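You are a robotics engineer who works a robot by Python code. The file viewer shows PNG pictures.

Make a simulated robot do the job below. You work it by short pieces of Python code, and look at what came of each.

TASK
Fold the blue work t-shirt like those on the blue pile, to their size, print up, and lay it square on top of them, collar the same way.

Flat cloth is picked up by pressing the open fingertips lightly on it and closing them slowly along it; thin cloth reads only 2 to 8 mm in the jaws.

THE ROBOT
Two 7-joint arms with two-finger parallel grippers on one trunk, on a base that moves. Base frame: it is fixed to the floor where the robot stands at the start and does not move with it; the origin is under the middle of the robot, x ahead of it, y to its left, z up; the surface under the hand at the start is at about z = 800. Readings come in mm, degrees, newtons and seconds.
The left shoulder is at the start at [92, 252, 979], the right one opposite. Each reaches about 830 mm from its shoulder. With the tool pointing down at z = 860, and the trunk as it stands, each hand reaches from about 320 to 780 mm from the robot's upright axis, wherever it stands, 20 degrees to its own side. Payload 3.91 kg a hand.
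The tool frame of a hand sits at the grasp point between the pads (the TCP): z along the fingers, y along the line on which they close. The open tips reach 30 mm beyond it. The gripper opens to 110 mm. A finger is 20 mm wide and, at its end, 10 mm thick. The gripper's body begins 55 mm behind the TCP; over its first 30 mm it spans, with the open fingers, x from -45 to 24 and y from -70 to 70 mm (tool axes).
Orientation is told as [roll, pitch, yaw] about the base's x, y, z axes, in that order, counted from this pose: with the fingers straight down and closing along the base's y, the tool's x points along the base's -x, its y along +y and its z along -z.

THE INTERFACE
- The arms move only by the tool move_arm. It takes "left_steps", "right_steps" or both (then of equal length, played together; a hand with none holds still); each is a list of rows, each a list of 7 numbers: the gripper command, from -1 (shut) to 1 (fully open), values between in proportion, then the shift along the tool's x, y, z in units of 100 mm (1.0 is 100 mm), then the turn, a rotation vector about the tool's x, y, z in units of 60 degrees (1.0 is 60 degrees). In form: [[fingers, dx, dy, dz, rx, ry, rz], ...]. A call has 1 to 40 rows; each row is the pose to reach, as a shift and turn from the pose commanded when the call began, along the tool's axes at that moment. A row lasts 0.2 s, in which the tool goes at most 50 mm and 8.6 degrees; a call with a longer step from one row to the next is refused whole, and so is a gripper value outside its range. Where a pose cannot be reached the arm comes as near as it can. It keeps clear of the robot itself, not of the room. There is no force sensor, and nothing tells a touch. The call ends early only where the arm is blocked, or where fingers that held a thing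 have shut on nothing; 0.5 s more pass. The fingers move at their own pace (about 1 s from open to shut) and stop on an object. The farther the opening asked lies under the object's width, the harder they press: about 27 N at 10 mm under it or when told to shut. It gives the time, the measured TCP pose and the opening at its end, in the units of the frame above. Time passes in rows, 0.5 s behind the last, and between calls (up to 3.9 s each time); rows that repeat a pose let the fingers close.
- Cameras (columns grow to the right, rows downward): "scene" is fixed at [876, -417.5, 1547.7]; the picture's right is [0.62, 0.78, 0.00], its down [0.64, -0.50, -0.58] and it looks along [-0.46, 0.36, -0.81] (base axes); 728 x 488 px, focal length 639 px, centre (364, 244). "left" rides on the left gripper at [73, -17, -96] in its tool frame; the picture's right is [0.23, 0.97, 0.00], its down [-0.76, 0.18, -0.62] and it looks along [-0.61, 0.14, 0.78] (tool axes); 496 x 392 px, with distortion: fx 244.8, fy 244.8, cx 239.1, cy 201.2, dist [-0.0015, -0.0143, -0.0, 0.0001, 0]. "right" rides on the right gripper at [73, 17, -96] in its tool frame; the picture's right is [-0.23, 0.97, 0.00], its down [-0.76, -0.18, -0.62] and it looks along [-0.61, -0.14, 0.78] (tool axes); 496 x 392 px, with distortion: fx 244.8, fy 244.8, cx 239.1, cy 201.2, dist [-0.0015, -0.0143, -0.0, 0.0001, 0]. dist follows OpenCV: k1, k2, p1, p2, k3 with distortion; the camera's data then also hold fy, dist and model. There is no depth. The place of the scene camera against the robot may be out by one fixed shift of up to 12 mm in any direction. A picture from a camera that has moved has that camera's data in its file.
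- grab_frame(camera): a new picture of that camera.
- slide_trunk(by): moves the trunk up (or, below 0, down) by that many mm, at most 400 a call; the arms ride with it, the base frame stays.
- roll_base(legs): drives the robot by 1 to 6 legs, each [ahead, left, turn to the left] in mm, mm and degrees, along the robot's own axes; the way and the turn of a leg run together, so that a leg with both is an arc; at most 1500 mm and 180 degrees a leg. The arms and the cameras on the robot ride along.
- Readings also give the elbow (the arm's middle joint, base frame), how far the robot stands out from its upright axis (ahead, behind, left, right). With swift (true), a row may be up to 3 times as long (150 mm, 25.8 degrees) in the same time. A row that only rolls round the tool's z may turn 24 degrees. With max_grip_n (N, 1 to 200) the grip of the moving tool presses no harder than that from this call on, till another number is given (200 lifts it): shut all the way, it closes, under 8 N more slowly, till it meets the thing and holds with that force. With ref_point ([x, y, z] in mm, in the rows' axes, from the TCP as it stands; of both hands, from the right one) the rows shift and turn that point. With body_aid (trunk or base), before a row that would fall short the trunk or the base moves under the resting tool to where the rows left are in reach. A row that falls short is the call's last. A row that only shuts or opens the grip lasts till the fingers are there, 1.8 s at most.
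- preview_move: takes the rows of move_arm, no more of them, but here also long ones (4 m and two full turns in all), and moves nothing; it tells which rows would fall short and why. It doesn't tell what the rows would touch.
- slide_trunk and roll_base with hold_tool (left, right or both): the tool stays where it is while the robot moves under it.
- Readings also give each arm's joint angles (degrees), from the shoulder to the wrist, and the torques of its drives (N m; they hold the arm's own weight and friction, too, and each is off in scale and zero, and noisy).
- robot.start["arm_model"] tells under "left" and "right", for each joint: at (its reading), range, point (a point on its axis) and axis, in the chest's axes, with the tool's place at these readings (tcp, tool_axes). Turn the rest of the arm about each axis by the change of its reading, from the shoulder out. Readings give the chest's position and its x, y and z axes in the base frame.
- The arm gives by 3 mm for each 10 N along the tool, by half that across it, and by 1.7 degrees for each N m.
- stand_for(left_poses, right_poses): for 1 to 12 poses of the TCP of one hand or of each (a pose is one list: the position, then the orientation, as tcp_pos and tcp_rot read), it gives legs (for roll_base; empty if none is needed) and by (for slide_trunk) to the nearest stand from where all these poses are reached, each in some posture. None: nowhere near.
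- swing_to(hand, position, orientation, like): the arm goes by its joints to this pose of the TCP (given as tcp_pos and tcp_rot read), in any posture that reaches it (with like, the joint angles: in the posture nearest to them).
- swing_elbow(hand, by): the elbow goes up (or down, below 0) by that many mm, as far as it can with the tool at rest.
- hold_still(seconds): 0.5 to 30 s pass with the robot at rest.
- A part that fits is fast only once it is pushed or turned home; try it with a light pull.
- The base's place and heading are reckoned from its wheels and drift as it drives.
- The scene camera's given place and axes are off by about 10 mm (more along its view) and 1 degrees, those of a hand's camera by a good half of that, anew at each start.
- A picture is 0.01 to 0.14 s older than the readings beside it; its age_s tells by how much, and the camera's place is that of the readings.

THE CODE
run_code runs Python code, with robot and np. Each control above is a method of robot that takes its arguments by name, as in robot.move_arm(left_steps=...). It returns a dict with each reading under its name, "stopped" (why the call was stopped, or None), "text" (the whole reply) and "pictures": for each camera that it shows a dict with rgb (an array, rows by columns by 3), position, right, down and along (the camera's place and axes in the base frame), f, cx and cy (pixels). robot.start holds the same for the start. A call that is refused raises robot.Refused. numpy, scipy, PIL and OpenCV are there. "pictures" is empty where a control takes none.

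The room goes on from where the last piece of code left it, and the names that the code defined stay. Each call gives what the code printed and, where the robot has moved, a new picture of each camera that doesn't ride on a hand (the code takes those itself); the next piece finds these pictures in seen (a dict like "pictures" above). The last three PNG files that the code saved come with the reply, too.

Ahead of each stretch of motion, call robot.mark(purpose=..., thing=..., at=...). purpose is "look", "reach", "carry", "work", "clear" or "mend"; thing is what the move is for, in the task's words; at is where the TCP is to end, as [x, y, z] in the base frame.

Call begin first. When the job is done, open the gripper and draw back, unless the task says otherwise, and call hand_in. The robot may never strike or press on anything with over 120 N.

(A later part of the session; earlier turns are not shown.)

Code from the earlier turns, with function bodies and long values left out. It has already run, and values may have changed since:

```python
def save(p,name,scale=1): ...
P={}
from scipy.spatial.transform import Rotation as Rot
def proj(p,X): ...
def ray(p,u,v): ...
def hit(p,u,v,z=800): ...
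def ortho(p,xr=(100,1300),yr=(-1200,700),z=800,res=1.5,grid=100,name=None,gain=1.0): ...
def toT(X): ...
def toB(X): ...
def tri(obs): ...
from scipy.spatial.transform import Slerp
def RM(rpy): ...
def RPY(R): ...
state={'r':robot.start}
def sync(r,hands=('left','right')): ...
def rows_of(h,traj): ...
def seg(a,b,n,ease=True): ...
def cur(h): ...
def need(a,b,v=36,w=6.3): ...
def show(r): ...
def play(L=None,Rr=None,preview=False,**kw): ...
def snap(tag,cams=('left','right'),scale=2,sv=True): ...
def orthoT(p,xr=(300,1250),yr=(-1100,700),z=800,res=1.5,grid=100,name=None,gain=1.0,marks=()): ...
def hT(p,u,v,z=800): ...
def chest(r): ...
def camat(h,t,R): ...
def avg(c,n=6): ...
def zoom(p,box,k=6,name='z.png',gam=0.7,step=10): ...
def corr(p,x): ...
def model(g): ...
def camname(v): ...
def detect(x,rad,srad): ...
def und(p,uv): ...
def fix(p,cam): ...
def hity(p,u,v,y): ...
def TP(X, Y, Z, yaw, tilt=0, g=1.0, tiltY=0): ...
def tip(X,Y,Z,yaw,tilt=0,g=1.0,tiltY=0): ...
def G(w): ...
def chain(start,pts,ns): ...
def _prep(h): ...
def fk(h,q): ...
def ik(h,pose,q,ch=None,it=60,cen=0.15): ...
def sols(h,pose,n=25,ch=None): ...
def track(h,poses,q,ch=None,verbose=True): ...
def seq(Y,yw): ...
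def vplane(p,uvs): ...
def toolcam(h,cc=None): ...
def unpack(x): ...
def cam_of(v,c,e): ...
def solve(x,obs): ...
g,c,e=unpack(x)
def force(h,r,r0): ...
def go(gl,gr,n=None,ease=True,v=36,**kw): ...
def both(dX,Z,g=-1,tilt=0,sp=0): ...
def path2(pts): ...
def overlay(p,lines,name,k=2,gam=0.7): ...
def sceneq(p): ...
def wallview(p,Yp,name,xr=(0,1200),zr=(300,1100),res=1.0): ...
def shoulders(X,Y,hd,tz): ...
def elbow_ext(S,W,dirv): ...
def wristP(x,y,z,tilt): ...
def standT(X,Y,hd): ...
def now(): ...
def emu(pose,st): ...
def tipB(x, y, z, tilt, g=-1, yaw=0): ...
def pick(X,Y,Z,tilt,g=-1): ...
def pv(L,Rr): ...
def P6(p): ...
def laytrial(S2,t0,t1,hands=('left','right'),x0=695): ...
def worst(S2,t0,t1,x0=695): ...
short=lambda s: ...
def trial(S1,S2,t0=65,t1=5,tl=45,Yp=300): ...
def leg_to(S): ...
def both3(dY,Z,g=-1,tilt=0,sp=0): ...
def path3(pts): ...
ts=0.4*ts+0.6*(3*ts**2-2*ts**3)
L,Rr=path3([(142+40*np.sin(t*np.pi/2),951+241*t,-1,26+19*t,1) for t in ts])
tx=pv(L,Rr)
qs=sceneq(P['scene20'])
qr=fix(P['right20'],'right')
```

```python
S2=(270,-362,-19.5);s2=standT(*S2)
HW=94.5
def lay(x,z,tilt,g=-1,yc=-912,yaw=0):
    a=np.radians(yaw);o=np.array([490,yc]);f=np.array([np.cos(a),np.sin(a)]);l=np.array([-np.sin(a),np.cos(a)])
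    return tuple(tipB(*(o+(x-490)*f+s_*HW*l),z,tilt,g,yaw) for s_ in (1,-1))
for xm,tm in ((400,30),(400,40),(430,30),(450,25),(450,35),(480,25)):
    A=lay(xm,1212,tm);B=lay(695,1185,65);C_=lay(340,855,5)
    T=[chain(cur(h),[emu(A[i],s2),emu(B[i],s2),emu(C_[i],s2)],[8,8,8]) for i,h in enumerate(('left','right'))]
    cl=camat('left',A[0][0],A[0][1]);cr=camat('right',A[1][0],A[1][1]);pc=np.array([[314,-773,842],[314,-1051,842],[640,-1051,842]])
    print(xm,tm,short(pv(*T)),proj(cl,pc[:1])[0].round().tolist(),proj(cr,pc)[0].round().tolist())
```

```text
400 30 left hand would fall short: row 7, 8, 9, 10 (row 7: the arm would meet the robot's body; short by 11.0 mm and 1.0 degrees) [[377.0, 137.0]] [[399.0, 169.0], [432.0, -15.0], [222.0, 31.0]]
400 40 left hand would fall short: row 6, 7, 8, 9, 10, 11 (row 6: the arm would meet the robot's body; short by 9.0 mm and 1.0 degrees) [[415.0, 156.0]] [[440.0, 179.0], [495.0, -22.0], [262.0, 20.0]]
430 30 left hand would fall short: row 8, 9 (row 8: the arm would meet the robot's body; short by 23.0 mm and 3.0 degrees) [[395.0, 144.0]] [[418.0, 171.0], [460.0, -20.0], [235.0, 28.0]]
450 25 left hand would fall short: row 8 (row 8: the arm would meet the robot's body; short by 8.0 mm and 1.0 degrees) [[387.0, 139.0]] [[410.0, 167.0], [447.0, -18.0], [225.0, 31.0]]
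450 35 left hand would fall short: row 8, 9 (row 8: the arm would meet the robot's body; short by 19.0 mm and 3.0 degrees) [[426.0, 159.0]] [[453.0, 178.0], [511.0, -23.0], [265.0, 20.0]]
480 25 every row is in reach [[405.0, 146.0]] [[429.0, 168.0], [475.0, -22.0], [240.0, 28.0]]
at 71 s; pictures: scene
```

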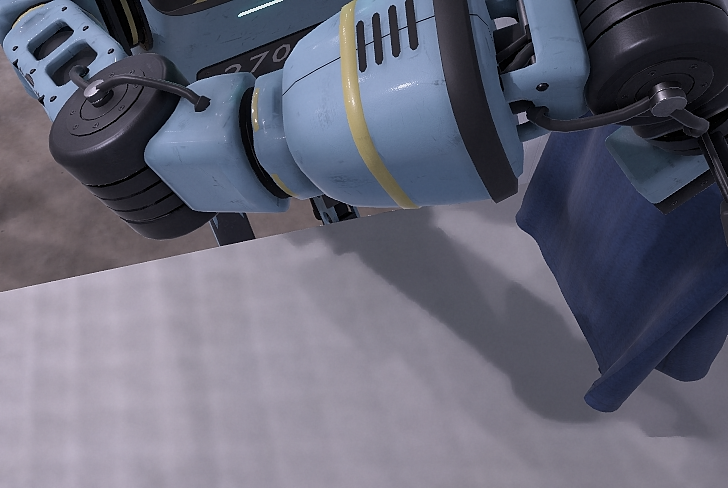

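```python
A=lay(490,1212,25);gl=emu(A[0],s2);gr=emu(A[1],s2)
# move the two pinches as one rigid bar
def bar(a,b,n):
    # a,b: (left pose,right pose); keeps the tips' spacing
    tp=lambda p:p[0]+30*p[1][:,2]
    ma,mb=(tp(a[0])+tp(a[1]))/2,(tp(b[0])+tp(b[1]))/2;da,db=(tp(a[0])-tp(a[1]))/2,(tp(b[0])-tp(b[1]))/2
    out=[[],[]]
    for i in range(1,n+1):
        t=i/n;t=0.25*t+0.75*(3*t*t-2*t**3);d=da*(1-t)+db*t;d*=(np.linalg.norm(da)*(1-t)+np.linalg.norm(db)*t)/np.linalg.norm(d)
        for k,s_ in enumerate((1,-1)):
            R=Slerp([0,1],Rot.from_matrix([a[k][1],b[k][1]]))(t).as_matrix()
            out[k].append((ma*(1-t)+mb*t+s_*d-30*R[:,2],R,b[k][2]))
    return out
L,Rr=bar((cur('left'),cur('right')),(gl,gr),14)
tx=pv(L,Rr);print(tx)
if 'every row' in tx:
    robot.mark(purpose="carry",thing="blue work t-shirt to the blue pile",at=list(A[0][0]))
    r=play(L,Rr)
    P['scene21']=avg('scene',2)
    lg=leg_to(S2);print(lg)
    r=robot.roll_base(legs=[lg]);sync(r);show(r);print(toT([*r['robot x, y, heading'][:2],0]))
    P['left22']=avg('left',4);P['right22']=avg('right',4)
    zoom(P['left22'],(0,0,496,300),2,'a.png',gam=0.6,step=50);zoom(P['right22'],(0,0,496,300),2,'b.png',gam=0.55,step=50);save(P['scene21'],'c.png')
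```

```text
every row is in reach
t 74.3 stopped None
left T [ 689.6  131.8 1238.6] B [688.0, -139.7, 1238.6] [-25.3, -0.3, 128.2] w 7.2 elbT [ 425.  260. 1342.] q [153.9, -10.0, -99.2, 54.6, -75.5, 105.7, 10.9]
right T [ 854.8   39.5 1238.8] B [805.9, -287.8, 1238.8] [-25.1, -0.1, 128.3] w 7.2 elbT [ 628. -230. 1267.] q [137.4, 24.7, -79.0, 55.6, 99.0, -92.4, -96.6]
base [165.6, -67.7, -3.4] out [690.0, 290.0, 320.0, 440.0] chest [207.8, -69.2, 1155.2] trunk [-409.0, 106.0]
[94.75478352319443, -368.57888293979636, -38.4]
t 79.0 stopped None
left T [ 756.3 -566.9 1238.6] B [484.6, -811.5, 1238.6] [-24.8, -0.1, 91.5] w 6.8 elbT [ 622. -306. 1341.] q [153.8, -9.8, -99.1, 54.6, -75.3, 105.6, 11.0]
right T [ 832.5 -739.8 1238.8] B [489.5, -1000.4, 1238.8] [-25.1, 0.0, 91.5] w 7.2 elbT [ 489. -821. 1267.] q [137.3, 24.7, -79.0, 55.6, 99.0, -92.4, -96.7]
base [104.6, -439.8, -40.2] out [690.0, 290.0, 320.0, 440.0] chest [142.0, -466.9, 1155.3] trunk [-409.0, 105.0]
[ 263.6617555  -367.21611986    0.        ]
at 81 s; pictures: scene, a.png, b.png, c.png
```

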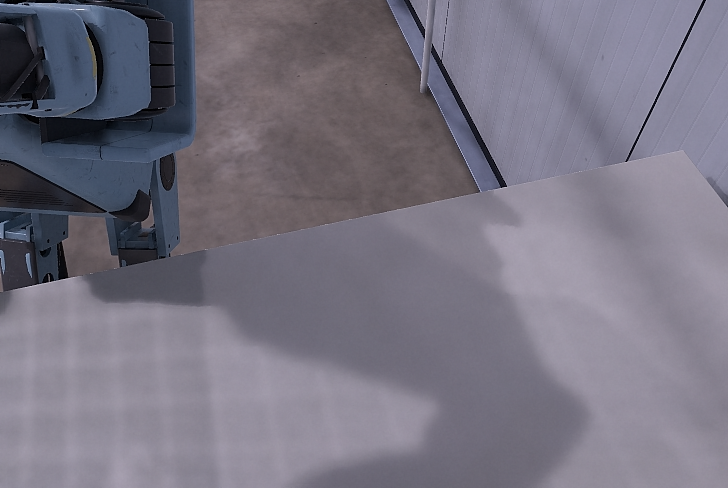

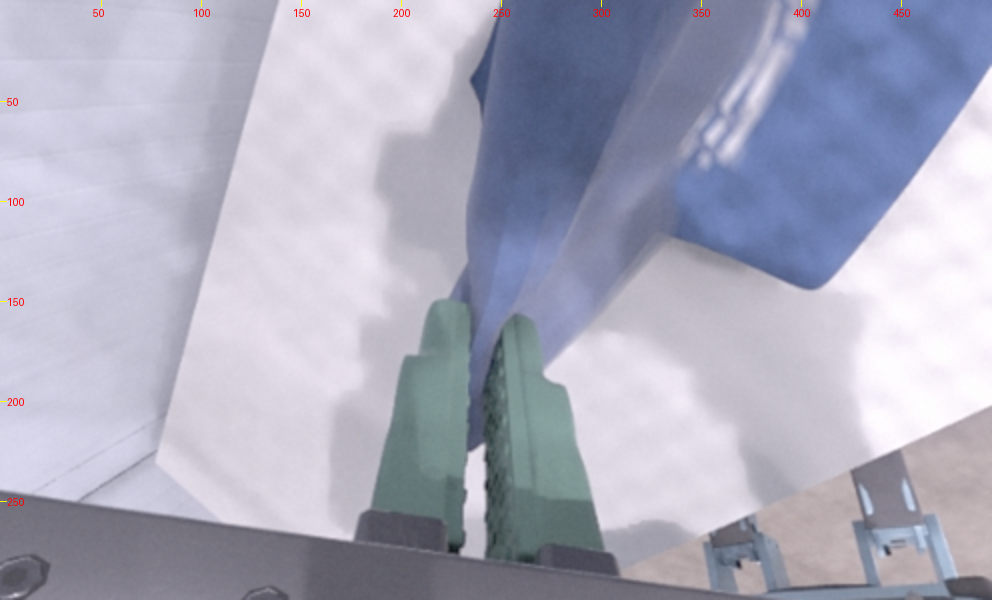

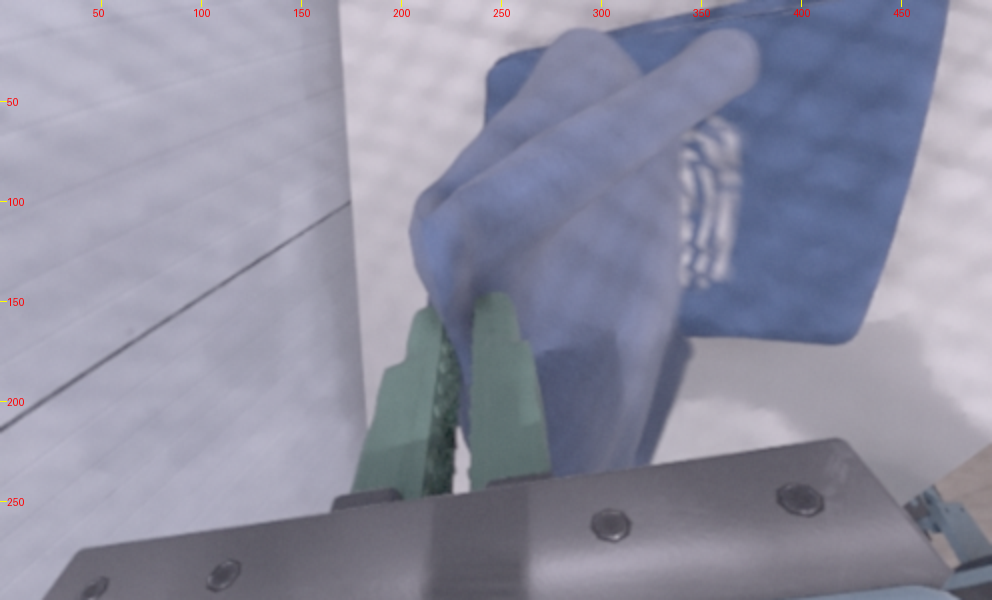

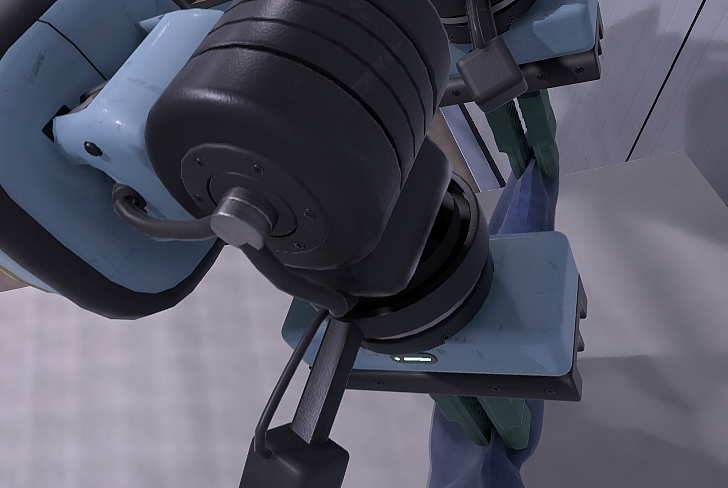

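```python
ql=fix(P['left22'],'left');qr=fix(P['right22'],'right')
ortho(ql,xr=(250,800),yr=(-1120,-680),z=842,res=0.7,grid=50,name='a.png',gain=1.3)
ortho(qr,xr=(250,800),yr=(-1120,-680),z=842,res=0.7,grid=50,name='b.png',gain=1.6)
ortho(cam_of('right2',c,e),xr=(250,800),yr=(-1120,-680),z=842,res=0.7,grid=50,name='c.png',gain=1.5)
print('L near edge',[hit(ql,*uv,842).round(0) for uv in ((420,137),(450,94),(490,38))],'left edge',[hit(ql,*uv,842).round(0) for uv in ((338,118),(395,141))],'neck',hit(ql,234.5,39,842).round(0))
print('R near edge',[hit(qr,*uv,842).round(0) for uv in ((431,160),(455,85),(473,5))],'left edge',[hit(qr,*uv,842).round(0) for uv in ((350,168),(415,171))],'right edge',[hit(qr,*uv,842).round(0) for uv in ((255,29),(330,13),(390,1))],'sh',hit(qr,242,45,842).round(0))
print(tri([(ql,(407,144)),(qr,(424,171))]), tri([(ql,(352,82)),(qr,(351,141))]))
print('far edge',[hT(ql,*uv,798) for uv in ((138,1),(79,225))],[hT(qr,*uv,798) for uv in ((168.5,1),(182,210))])
```

```text
L near edge [array([ 320., -788.,  842.]), array([ 322., -858.,  842.]), array([ 323., -934.,  842.])] left edge [array([ 451., -767.,  842.]), array([ 348., -768.,  842.])] neck [ 678. -825.  842.]
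R near edge [array([ 329., -788.,  842.]), array([ 327., -918.,  842.]), array([  331., -1019.,   842.])] left edge [array([ 462., -761.,  842.]), array([ 348., -763.,  842.])] right edge [array([  633., -1034.,   842.]), array([  508., -1035.,   842.]), array([  429., -1037.,   842.])] sh [  662. -1014.   842.]
(array([ 336.12045287, -774.93862309,  859.75894969]), [1.6368908488054552, 1.6368908488055158]) (array([ 461.24563413, -828.436023  ,  853.50959915]), [2.9285266928792377, 2.9285266928793208])
far edge [array([1179.5, -409. ,  798. ]), array([1145.3,  583.7,  798. ])] [array([1188.1, -710.1,  798. ]), array([1174. ,  -42.3,  798. ])]
at 81 s; pictures: a.png, b.png, c.png
```

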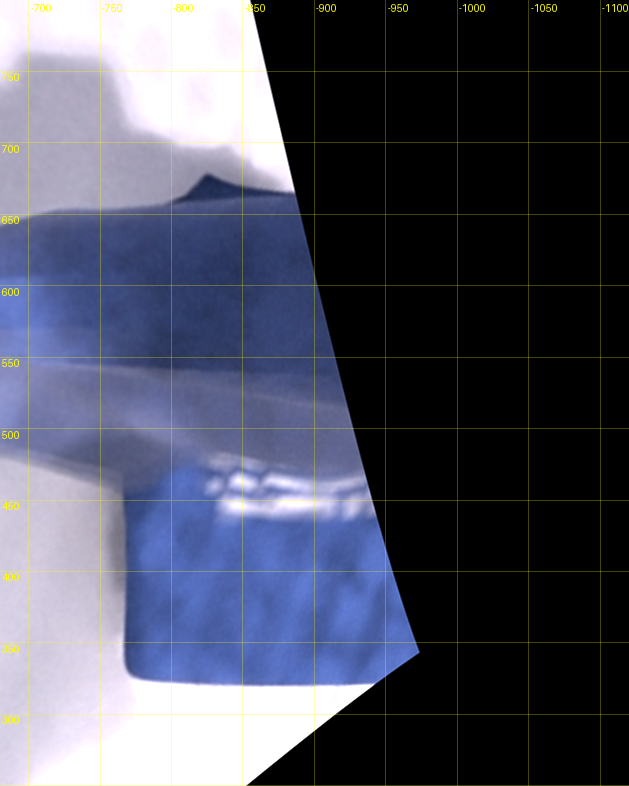

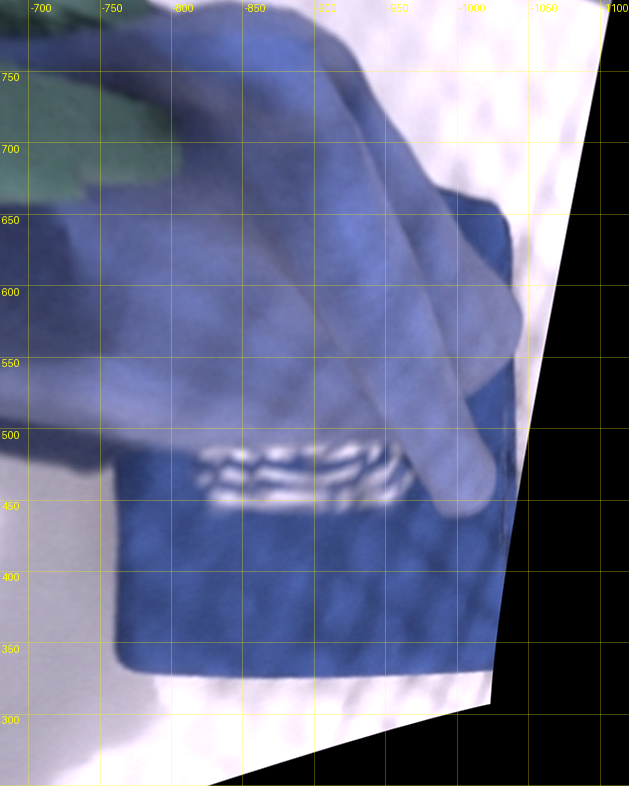

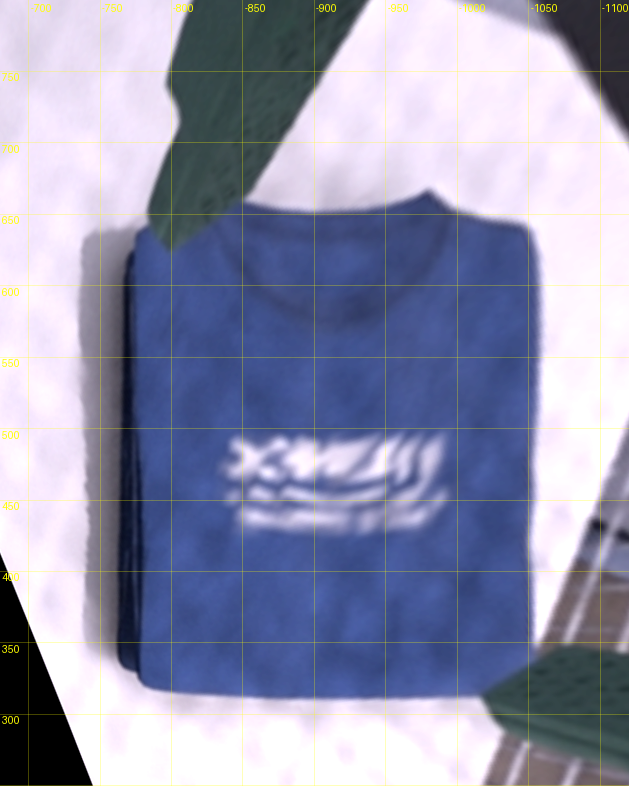

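```python
YC=-903;YAW=0.8
def layp(pts):
    B=[lay(x,z,tl,g_,YC,YAW) for x,z,tl,g_ in pts];return [b[0] for b in B],[b[1] for b in B]
def down(x0,t0,n=22):
    ts=np.linspace(0,1,n+1)[1:];ts=0.6*ts+0.4*(3*ts**2-2*ts**3)
    return [(x0+(346-x0)*t,1185-(1185-864)*t**1.06,t0+(6-t0)*t,-1) for t in ts]
for x0,t0 in ((700,60),(715,62),(715,70),(725,70),(735,75)):
    L,Rr=bar((cur('left'),cur('right')),lay(x0,1185,t0,-1,YC,YAW),12)
    L2,R2=layp(down(x0,t0))
    print(x0,t0,short(pv(L+L2,Rr+R2)))
```

```text
700 60 every row is in reach
715 62 every row is in reach
715 70 every row is in reach
725 70 every row is in reach
735 75 every row is in reach
at 81 s; pictures: scene
```

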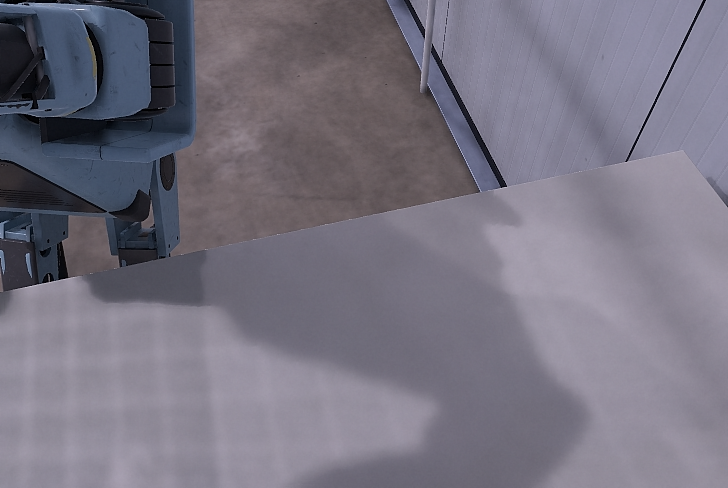

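```python
L,Rr=bar((cur('left'),cur('right')),lay(730,1205,68,-1,YC,YAW),13)
L1,R1=layp([(731,1197,68,-1),(730,1188,68,-1)])
D=down(730,68,24)
L2,R2=layp(D[:13]);print(np.round(D[12]))
tx=pv(L+L1+L2,Rr+R1+R2);print(tx)
if 'every row' in tx:
    robot.mark(purpose="carry",thing="blue work t-shirt onto the blue pile",at=list(lay(346,864,6,-1,YC,YAW)[0][0]))
    r=play(L+L1+L2,Rr+R1+R2)
    P['left23']=avg('left',4);P['right23']=avg('right',4)
    zoom(P['left23'],(0,0,496,300),2,'a.png',gam=0.6,step=50);zoom(P['right23'],(0,0,496,300),2,'b.png',gam=0.55,step=50)
```

```text
[ 5.190e+02  1.015e+03  3.400e+01 -1.000e+00]
every row is in reach
t 87.4 stopped None
left T [ 769.9 -558.8 1039. ] B [500.3, -809.2, 1039.0] [-33.7, -0.1, 90.7] w 6.4 elbT [ 676. -299. 1263.] q [138.3, -5.8, -108.7, 79.2, -92.3, 92.6, 32.0]
right T [ 843.9 -732.8 1039.2] B [502.7, -998.2, 1039.2] [-33.9, -0.1, 90.8] w 6.4 elbT [ 460. -882. 1156.] q [117.1, 37.6, -83.1, 81.7, 88.1, -63.8, -86.6]
base [104.5, -440.1, -40.2] out [690.0, 290.0, 310.0, 500.0] chest [141.5, -467.7, 1155.2] trunk [-409.0, 105.0]
at 88 s; pictures: scene, a.png, b.png
```

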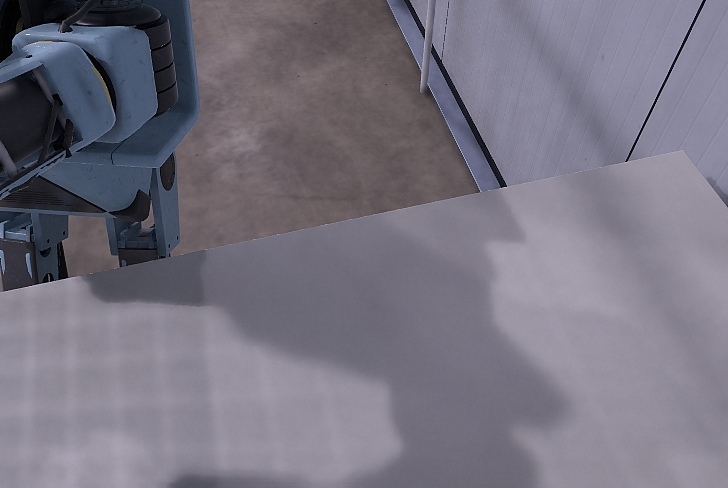

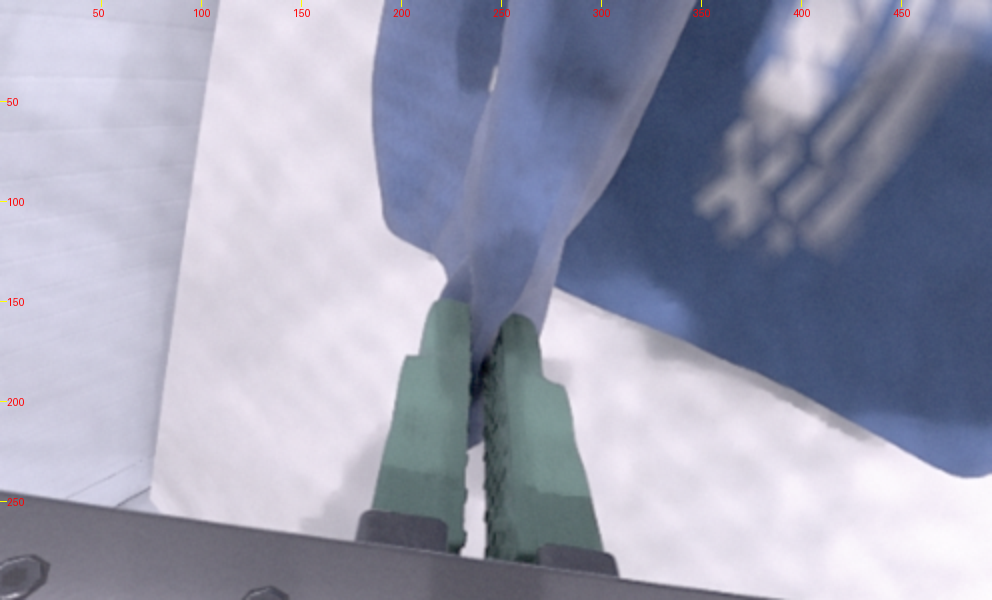

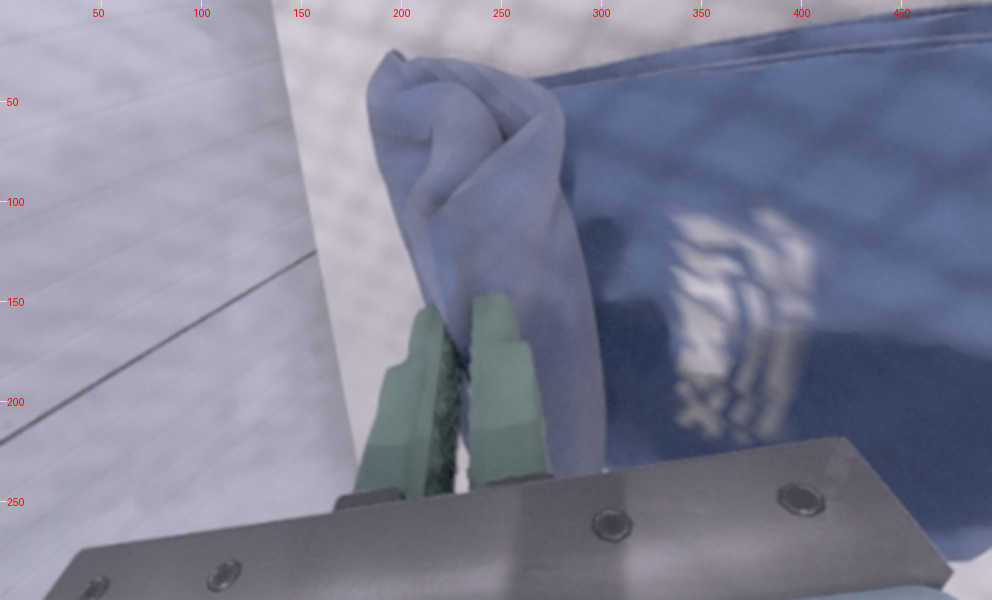

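```python
ql=fix(P['left23'],'left');qr=fix(P['right23'],'right')
ortho(ql,xr=(250,800),yr=(-1120,-680),z=850,res=0.7,grid=50,name='a.png',gain=1.3)
ortho(qr,xr=(250,800),yr=(-1120,-680),z=850,res=0.7,grid=50,name='b.png',gain=1.6)
print(tri([(ql,(348,103)),(fix(P['right23'],'right'),(339,210))]))
c_,C_=chest(state['r']);SR=toT(c_+C_@np.array([20,-252,0]));print('shoulder',SR)
for d in D[12::2]+[D[-1]]:
    pz=lay(*d[:3],-1,YC,YAW)[1];W=toT(pz[0]-190*pz[1][:,2]);dd=W-SR;Dn=np.linalg.norm(dd);u=dd/Dn;a=(334**2-309**2+Dn*Dn)/(2*Dn);rr=np.sqrt(334**2-a*a)
    o=np.array([0,-1.,0]);o=o-u*(o@u);o/=np.linalg.norm(o);v=np.cross(u,o);v*=np.sign(v[2])
    print(np.round(d),[(SR+a*u+rr*(np.cos(t)*o+np.sin(t)*v)).round(0)[1:].tolist() for t in np.radians([-40,-25,0,25,40])])
```

```text
(array([ 500.27773785, -829.90518263,  856.43113852]), [0.7219797766233235, 0.721979776623307])
shoulder [ 247.65679743 -624.25360574 1146.5496    ]
[ 5.190e+02  1.015e+03  3.400e+01 -1.000e+00] [[-840.0, 1050.0], [-865.0, 1090.0], [-882.0, 1168.0], [-865.0, 1247.0], [-840.0, 1289.0]]
[481. 982.  28.  -1.] [[-851.0, 1034.0], [-877.0, 1076.0], [-894.0, 1159.0], [-877.0, 1242.0], [-851.0, 1286.0]]
[445. 951.  22.  -1.] [[-859.0, 1019.0], [-886.0, 1063.0], [-904.0, 1150.0], [-886.0, 1236.0], [-859.0, 1282.0]]
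[411. 921.  17.  -1.] [[-865.0, 1005.0], [-893.0, 1052.0], [-911.0, 1141.0], [-893.0, 1230.0], [-865.0, 1276.0]]
[381. 895.  12.  -1.] [[-870.0, 995.0], [-898.0, 1043.0], [-917.0, 1134.0], [-898.0, 1223.0], [-870.0, 1270.0]]
[356. 873.   8.  -1.] [[-873.0, 986.0], [-902.0, 1035.0], [-920.0, 1127.0], [-902.0, 1217.0], [-873.0, 1263.0]]
[346. 864.   6.  -1.] [[-874.0, 983.0], [-903.0, 1032.0], [-922.0, 1124.0], [-903.0, 1215.0], [-874.0, 1260.0]]
at 88 s; pictures: a.png, b.png
```

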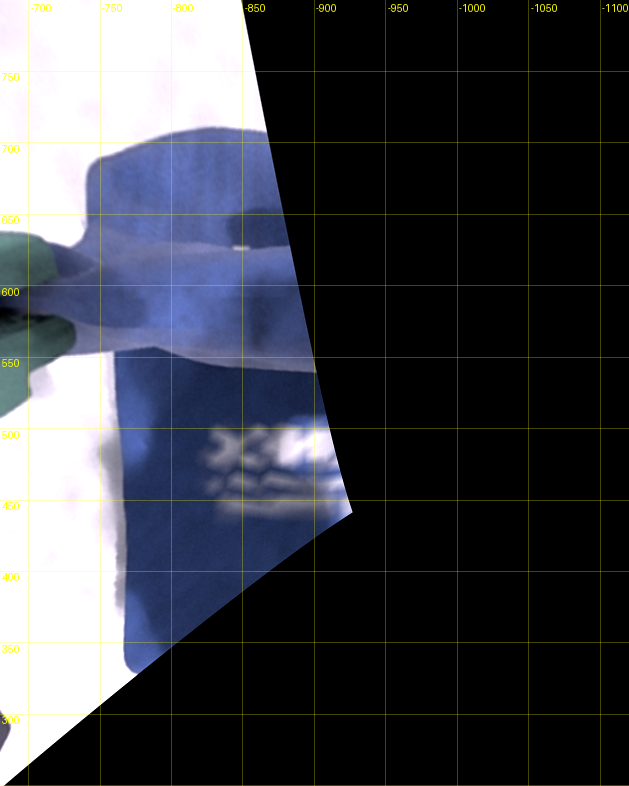

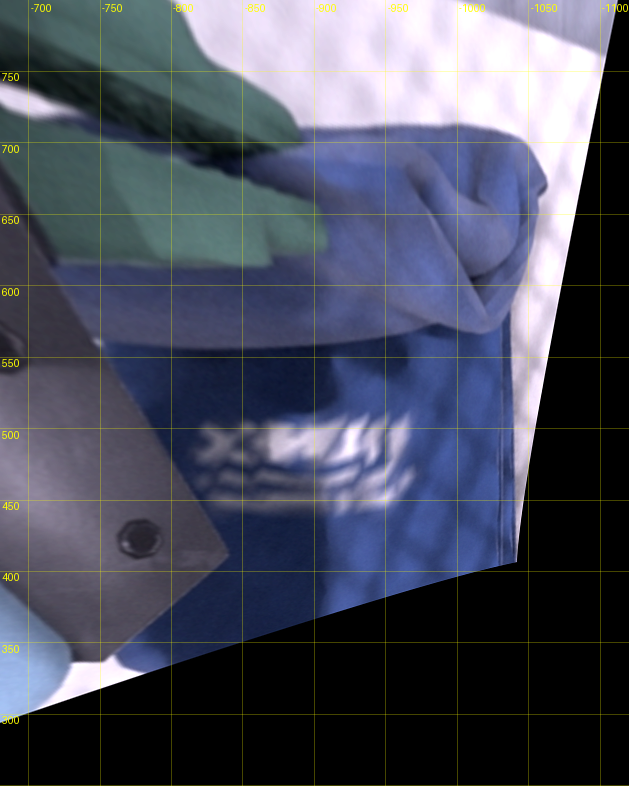

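```python
r=robot.swing_elbow(hand='right',by=-100);state['r']=r;show(r)
sync(r,['right'])
YC=-901
L2,R2=layp(D[13:]);tx=pv(L2,R2);print(tx)
if 'every row' in tx and toT(r['right_elbow'])[1]>-860:
    r=play(L2[:6],R2[:6]);print(np.round(D[18]))
    P['left24']=avg('left',4);P['right24']=avg('right',4)
    zoom(P['left24'],(0,0,496,300),2,'a.png',gam=0.6,step=50);zoom(P['right24'],(0,0,496,300),2,'b.png',gam=0.55,step=50)
```

```text
t 89.2 stopped None
left T [ 769.8 -559.  1040.2] B [500.1, -809.3, 1040.2] [-33.7, -0.1, 90.7] w 6.4 elbT [ 676. -299. 1263.] q [138.5, -5.8, -108.7, 79.2, -92.3, 92.7, 31.9]
right T [ 843.8 -732.8 1039.4] B [502.6, -998.2, 1039.4] [-34.1, 0.0, 90.5] w 6.4 elbT [ 479. -850. 1061.] q [95.5, 29.0, -46.1, 82.0, 65.4, -84.7, -91.2]
base [104.5, -440.2, -40.2] out [690.0, 290.0, 310.0, 480.0] chest [141.3, -468.0, 1154.8] trunk [-409.0, 105.0]
every row is in reach
t 91.3 stopped None
left T [ 677.1 -596.   950.3] B [400.3, -808.3, 950.3] [-16.3, 0.1, 90.8] w 6.4 elbT [ 682. -321. 1204.] q [127.6, -9.1, -105.1, 82.1, -88.5, 85.6, 41.1]
right T [ 751.9 -769.3  950.4] B [403.7, -997.1, 950.4] [-16.4, 0.1, 91.0] w 6.4 elbT [ 425. -884. 1033.] q [87.5, 39.0, -49.8, 93.1, 67.6, -94.5, -89.2]
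base [104.5, -440.1, -40.2] out [630.0, 290.0, 320.0, 520.0] chest [141.3, -467.9, 1154.9] trunk [-409.0, 105.0]
[411. 921.  17.  -1.]
at 92 s; pictures: scene, a.png, b.png
```

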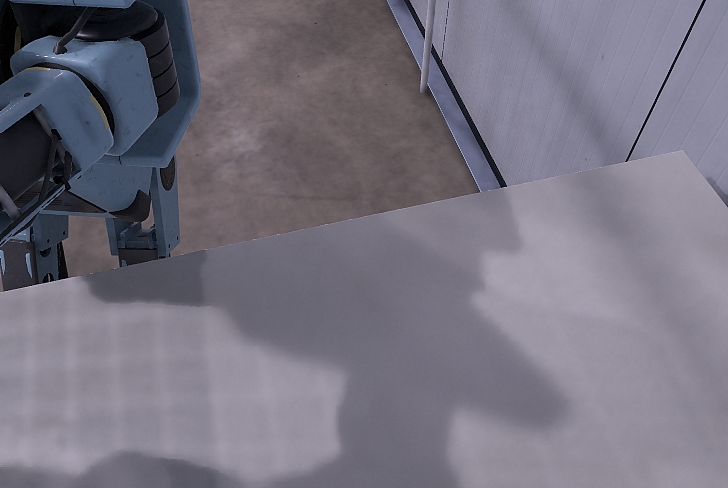

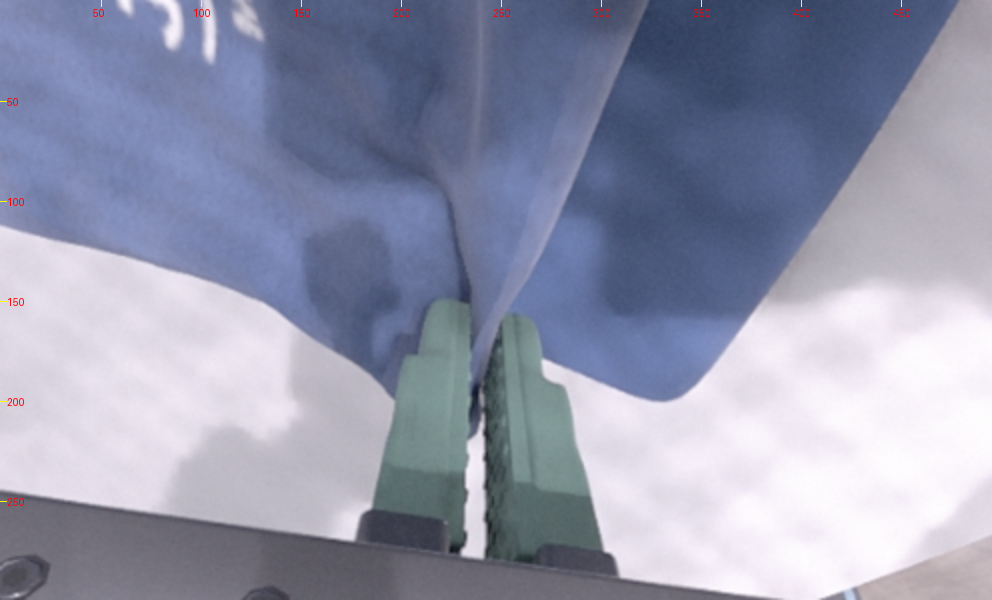

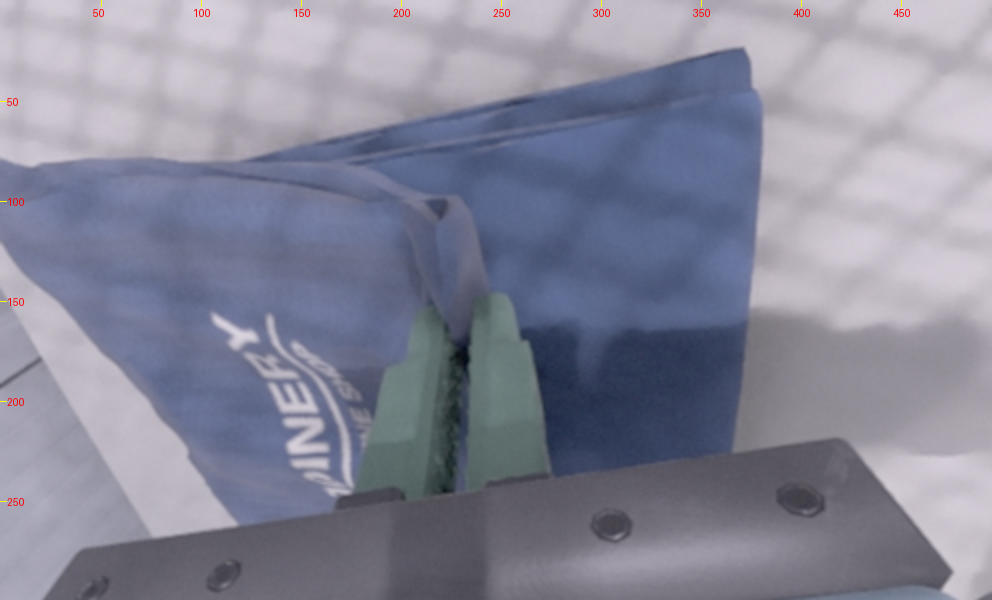

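```python
ql=fix(P['left24'],'left');qr=fix(P['right24'],'right')
ortho(ql,xr=(250,800),yr=(-1120,-680),z=850,res=0.7,grid=50,name='a.png',gain=1.3)
ortho(qr,xr=(250,800),yr=(-1120,-680),z=850,res=0.7,grid=50,name='b.png',gain=1.6)
for z in (840,850):
    print(z,'L near',[hit(ql,*uv,z).round(0)[:2] for uv in ((355,183),(420,85),(479,1))],'left',[hit(ql,*uv,z).round(0)[:2] for uv in ((272,178),(315,198))])
    print(z,'R near',[hit(qr,*uv,z).round(0)[:2] for uv in ((380.5,55),(375,140),(366,222))],'right top',[hit(qr,*uv,z).round(0)[:2] for uv in ((190,80),(368,44))],'right low',[hit(qr,*uv,z-12).round(0)[:2] for uv in ((130,77),(368,23))])
print(tri([(ql,(333,200)),(fix(P['left23'],'left'),(484,238)),(fix(P['left22'],'left'),(407,144))]))
```

```text
840 L near [array([ 322., -786.]), array([ 322., -866.]), array([ 319., -913.])] left [array([ 387., -763.]), array([ 344., -759.])]
840 R near [array([  329., -1026.]), array([ 326., -965.]), array([ 323., -874.])] right top [array([  470., -1030.]), array([  337., -1033.])] right low [array([  537., -1039.]), array([  337., -1043.])]
850 L near [array([ 325., -791.]), array([ 325., -866.]), array([ 322., -911.])] left [array([ 388., -769.]), array([ 347., -765.])]
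850 R near [array([  331., -1028.]), array([ 327., -970.]), array([ 325., -884.])] right top [array([  464., -1032.]), array([  338., -1035.])] right low [array([  529., -1040.]), array([  338., -1044.])]
(array([ 334.11602763, -772.1244663 ,  854.18547263]), [0.2814250018572875, 1.4274745447099189, 1.6807518404780177])
at 92 s; pictures: a.png, b.png
```

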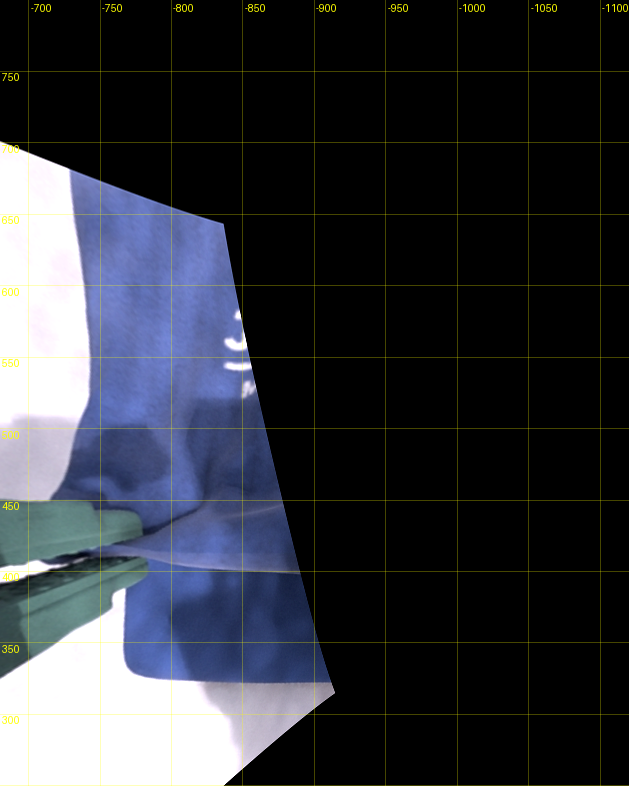

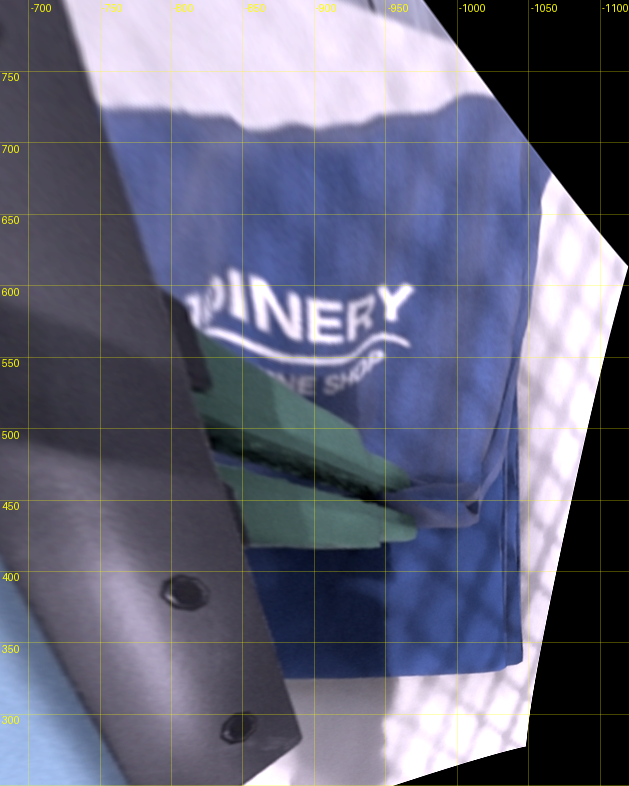

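```python
YC=-901.5
L2,R2=layp([(398,912,15,-1),(383,901,13,-1),(369,890,11,-1),(357,880,9,-1),(349,873,7.5,-1),(345,868,7,-1)])
tx=pv(L2,R2);print(tx)
if 'every row' in tx:
    r=play(L2,R2)
    P['left25']=avg('left',4);P['right25']=avg('right',4)
    zoom(P['left25'],(0,0,496,300),2,'a.png',gam=0.6,step=50);zoom(P['right25'],(0,0,496,392),2,'b.png',gam=0.55,step=50)
```

```text
every row is in reach
t 93.4 stopped None
left T [ 621.7 -620.5  900. ] B [339.8, -810.0, 900.0] [-7.5, 0.2, 91.0] w 7.6 elbT [ 673. -341. 1167.] q [121.0, -13.0, -105.5, 80.9, -87.9, 79.6, 44.7]
right T [ 696.8 -792.9  901. ] B [343.8, -998.0, 901.0] [-7.2, 0.0, 90.9] w 7.2 elbT [ 390. -901. 1022.] q [82.3, 44.9, -52.0, 97.7, 67.9, -97.6, -89.2]
base [104.5, -440.1, -40.2] out [590.0, 290.0, 320.0, 550.0] chest [141.4, -466.9, 1155.0] trunk [-409.0, 105.0]
at 94 s; pictures: scene, a.png, b.png
```

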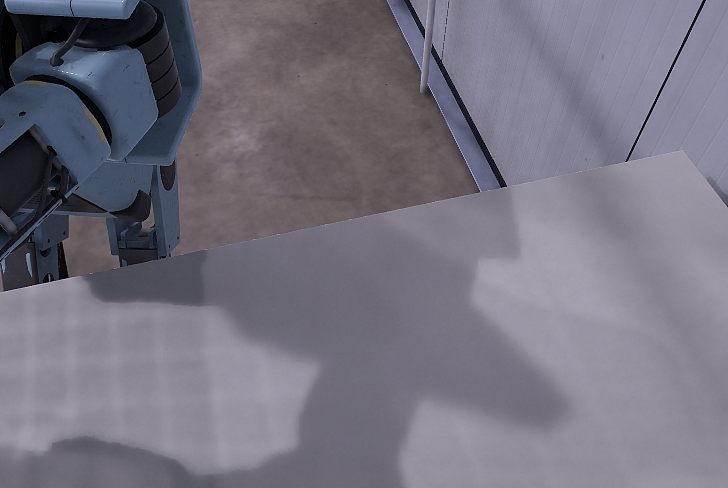

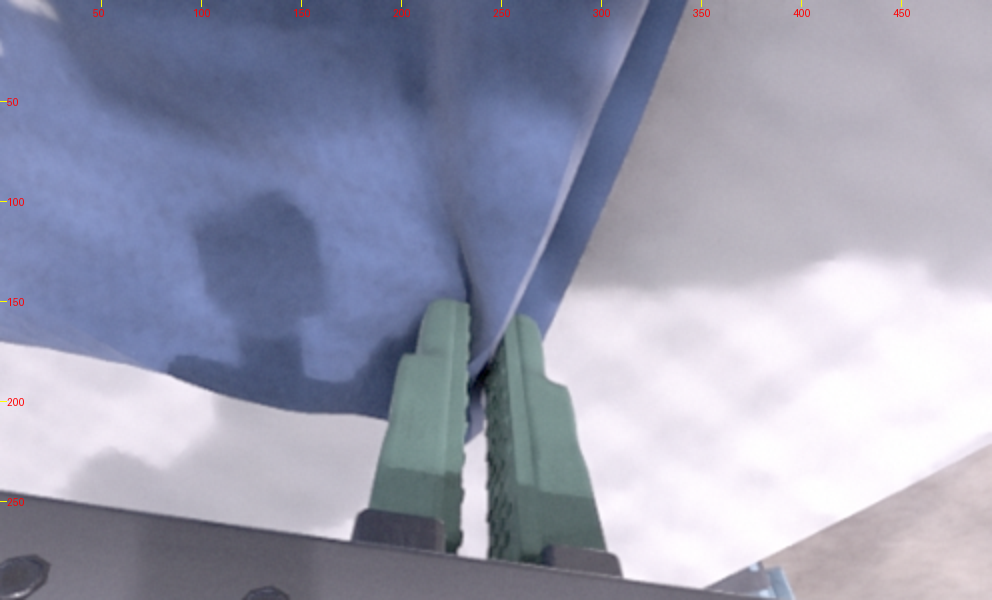

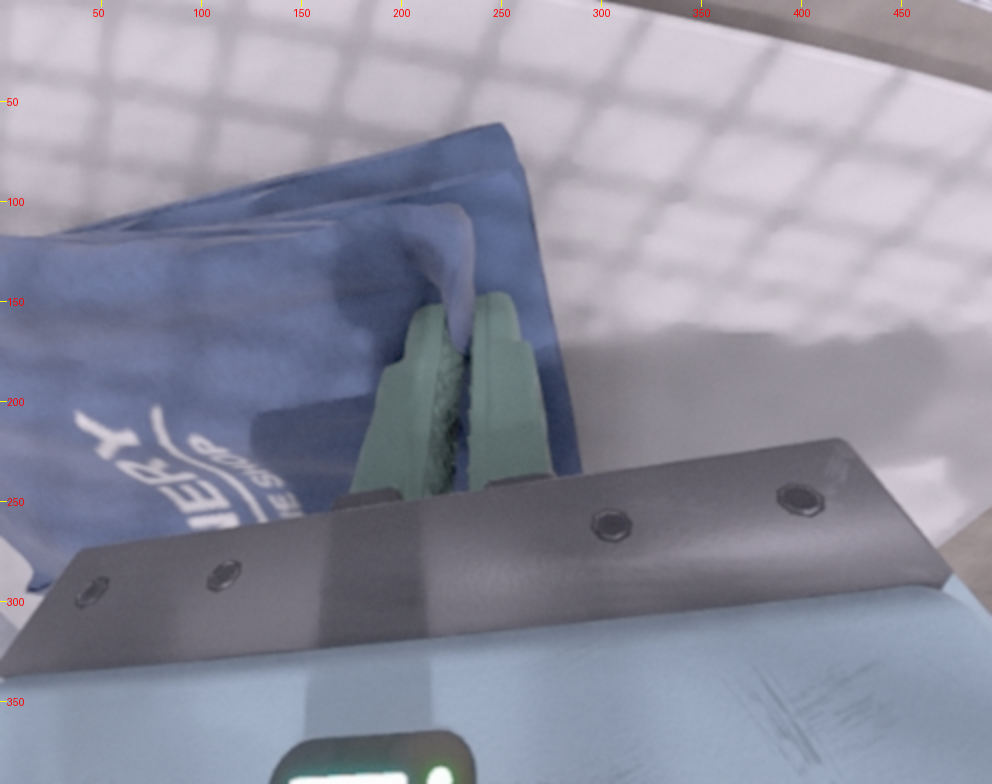

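```python
rr_=robot.grab_frame(camera='left');show(rr_) if 'left_tcp_pos' in rr_ else None
ql=fix(P['left25'],'left');qr=fix(P['right25'],'right')
ortho(ql,xr=(250,800),yr=(-1120,-680),z=865,res=0.7,grid=50,name='a.png',gain=1.3)
ortho(qr,xr=(250,800),yr=(-1120,-680),z=865,res=0.7,grid=50,name='b.png',gain=1.6)
for z in (860,870,880):
    print(z,'L side',[hit(ql,*uv,z).round(0)[:2].tolist() for uv in ((1,170),(80,185),(150,205),(190,209))],'L fold',[hit(ql,*uv,z).round(0)[:2].tolist() for uv in ((268,140),(300,55),(322,1))])
    print(z,'R side',[hit(qr,*uv,z).round(0)[:2].tolist() for uv in ((1,118),(100,115),(200,101),(230,103))],'neck',hit(qr,13,294,z).round(0),'rule',hit(qr,77,203,z).round(0))
print('pile near',[hit(ql,*uv,850).round(0)[:2].tolist() for uv in ((272,168),(342,1))],[hit(qr,*uv,850).round(0)[:2].tolist() for uv in ((261,88),(290,235))])
```

```text
860 L side [[503.0, -749.0], [445.0, -755.0], [395.0, -755.0], [367.0, -761.0]] L fold [[332.0, -825.0], [331.0, -867.0], [330.0, -886.0]]
860 R side [[499.0, -1048.0], [426.0, -1037.0], [361.0, -1034.0], [344.0, -1030.0]] neck [ 719. -825.  860.] rule [ 491. -973.  860.]
870 L side [[491.0, -759.0], [437.0, -765.0], [391.0, -764.0], [366.0, -770.0]] L fold [[333.0, -829.0], [332.0, -867.0], [332.0, -886.0]]
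870 R side [[485.0, -1049.0], [417.0, -1039.0], [357.0, -1036.0], [342.0, -1033.0]] neck [ 689. -843.  870.] rule [ 478. -980.  870.]
880 L side [[478.0, -769.0], [429.0, -774.0], [388.0, -774.0], [364.0, -779.0]] L fold [[334.0, -833.0], [334.0, -868.0], [333.0, -885.0]]
880 R side [[471.0, -1051.0], [409.0, -1041.0], [354.0, -1039.0], [340.0, -1035.0]] neck [ 659. -860.  880.] rule [ 465. -987.  880.]
pile near [[323.0, -804.0], [321.0, -889.0]] [[327.0, -1032.0], [321.0, -910.0]]
at 94 s; pictures: a.png, b.png
```

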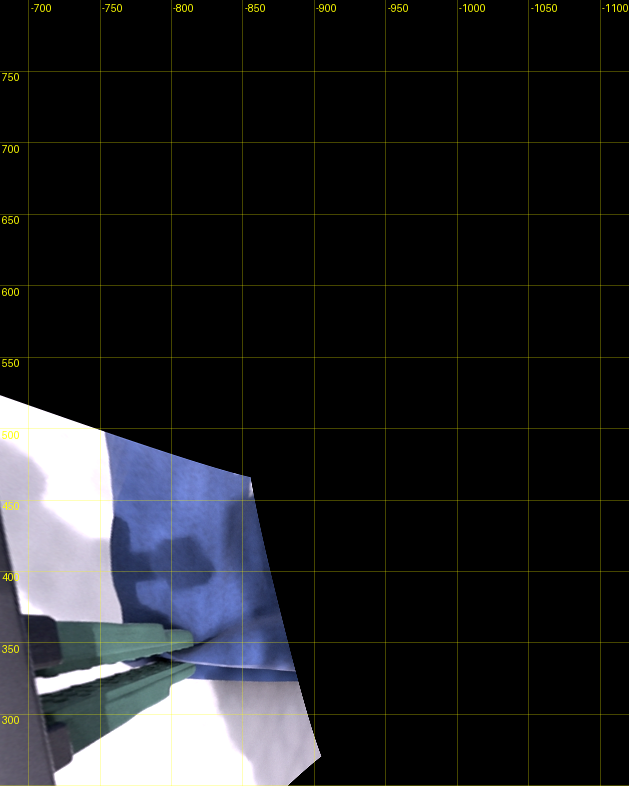

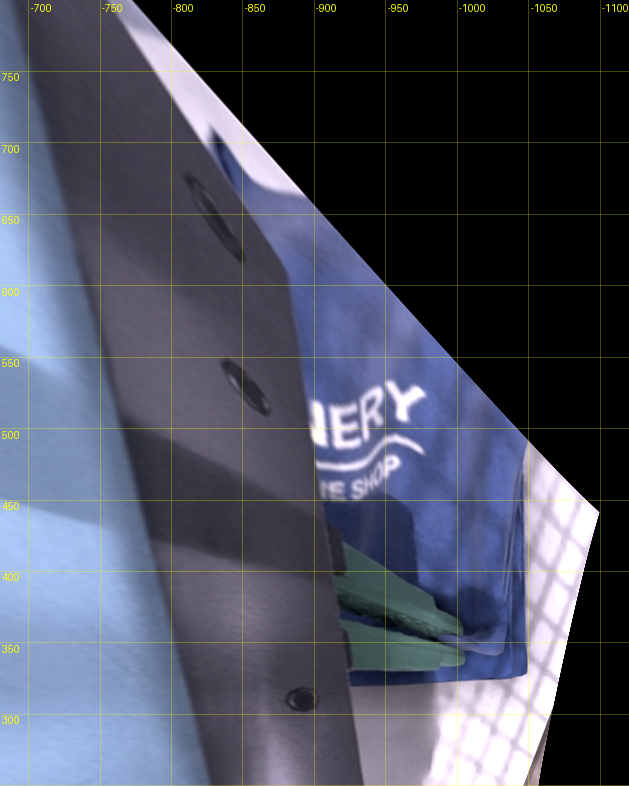

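```python
L2,R2=layp([(341,868,7,-1),(339,868,7,-1),(339,868,7,G(44)),(339,880,7,G(44)),(341,908,7,G(50)),(350,945,6,G(62)),(368,985,5,G(76)),(392,1022,4,G(90)),(420,1055,3,G(102)),(447,1080,2,1),(468,1094,2,1),(478,1100,2,1)])
tx=pv(L2,R2);print(tx)
if 'every row' in tx:
    robot.mark(purpose="clear",thing="blue work t-shirt on the blue pile",at=list(L2[-1][0]))
    r=play(L2,R2)
    P['left26']=avg('left',6);P['right26']=avg('right',6)
    zoom(P['left26'],(0,0,496,300),2,'a.png',gam=0.6,step=50);zoom(P['right26'],(60,0,460,260),3,'b.png',gam=0.55,step=50)
    ortho(fix(P['right26'],'right'),xr=(250,800),yr=(-1120,-680),z=870,res=0.6,grid=50,name='c.png',gain=1.6)
```

```text
every row is in reach
t 96.7 stopped None
left T [ 746.6 -567.  1129.6] B [475.6, -807.9, 1129.6] [-2.1, -0.1, 90.5] w 109.6 elbT [ 689. -271. 1265.] q [136.0, -0.2, -89.5, 66.1, -73.3, 99.3, 18.3]
right T [ 821.1 -739.9 1129.6] B [478.9, -996.1, 1129.6] [-1.8, -0.1, 91.1] w 110.0 elbT [ 525. -793. 1225.] q [128.4, 17.9, -80.9, 50.2, 91.6, -105.9, -97.7]
base [104.5, -440.1, -40.2] out [700.0, 290.0, 310.0, 400.0] chest [141.4, -467.3, 1157.6] trunk [-409.0, 105.0]
at 97 s; pictures: scene, a.png, b.png, c.png
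```

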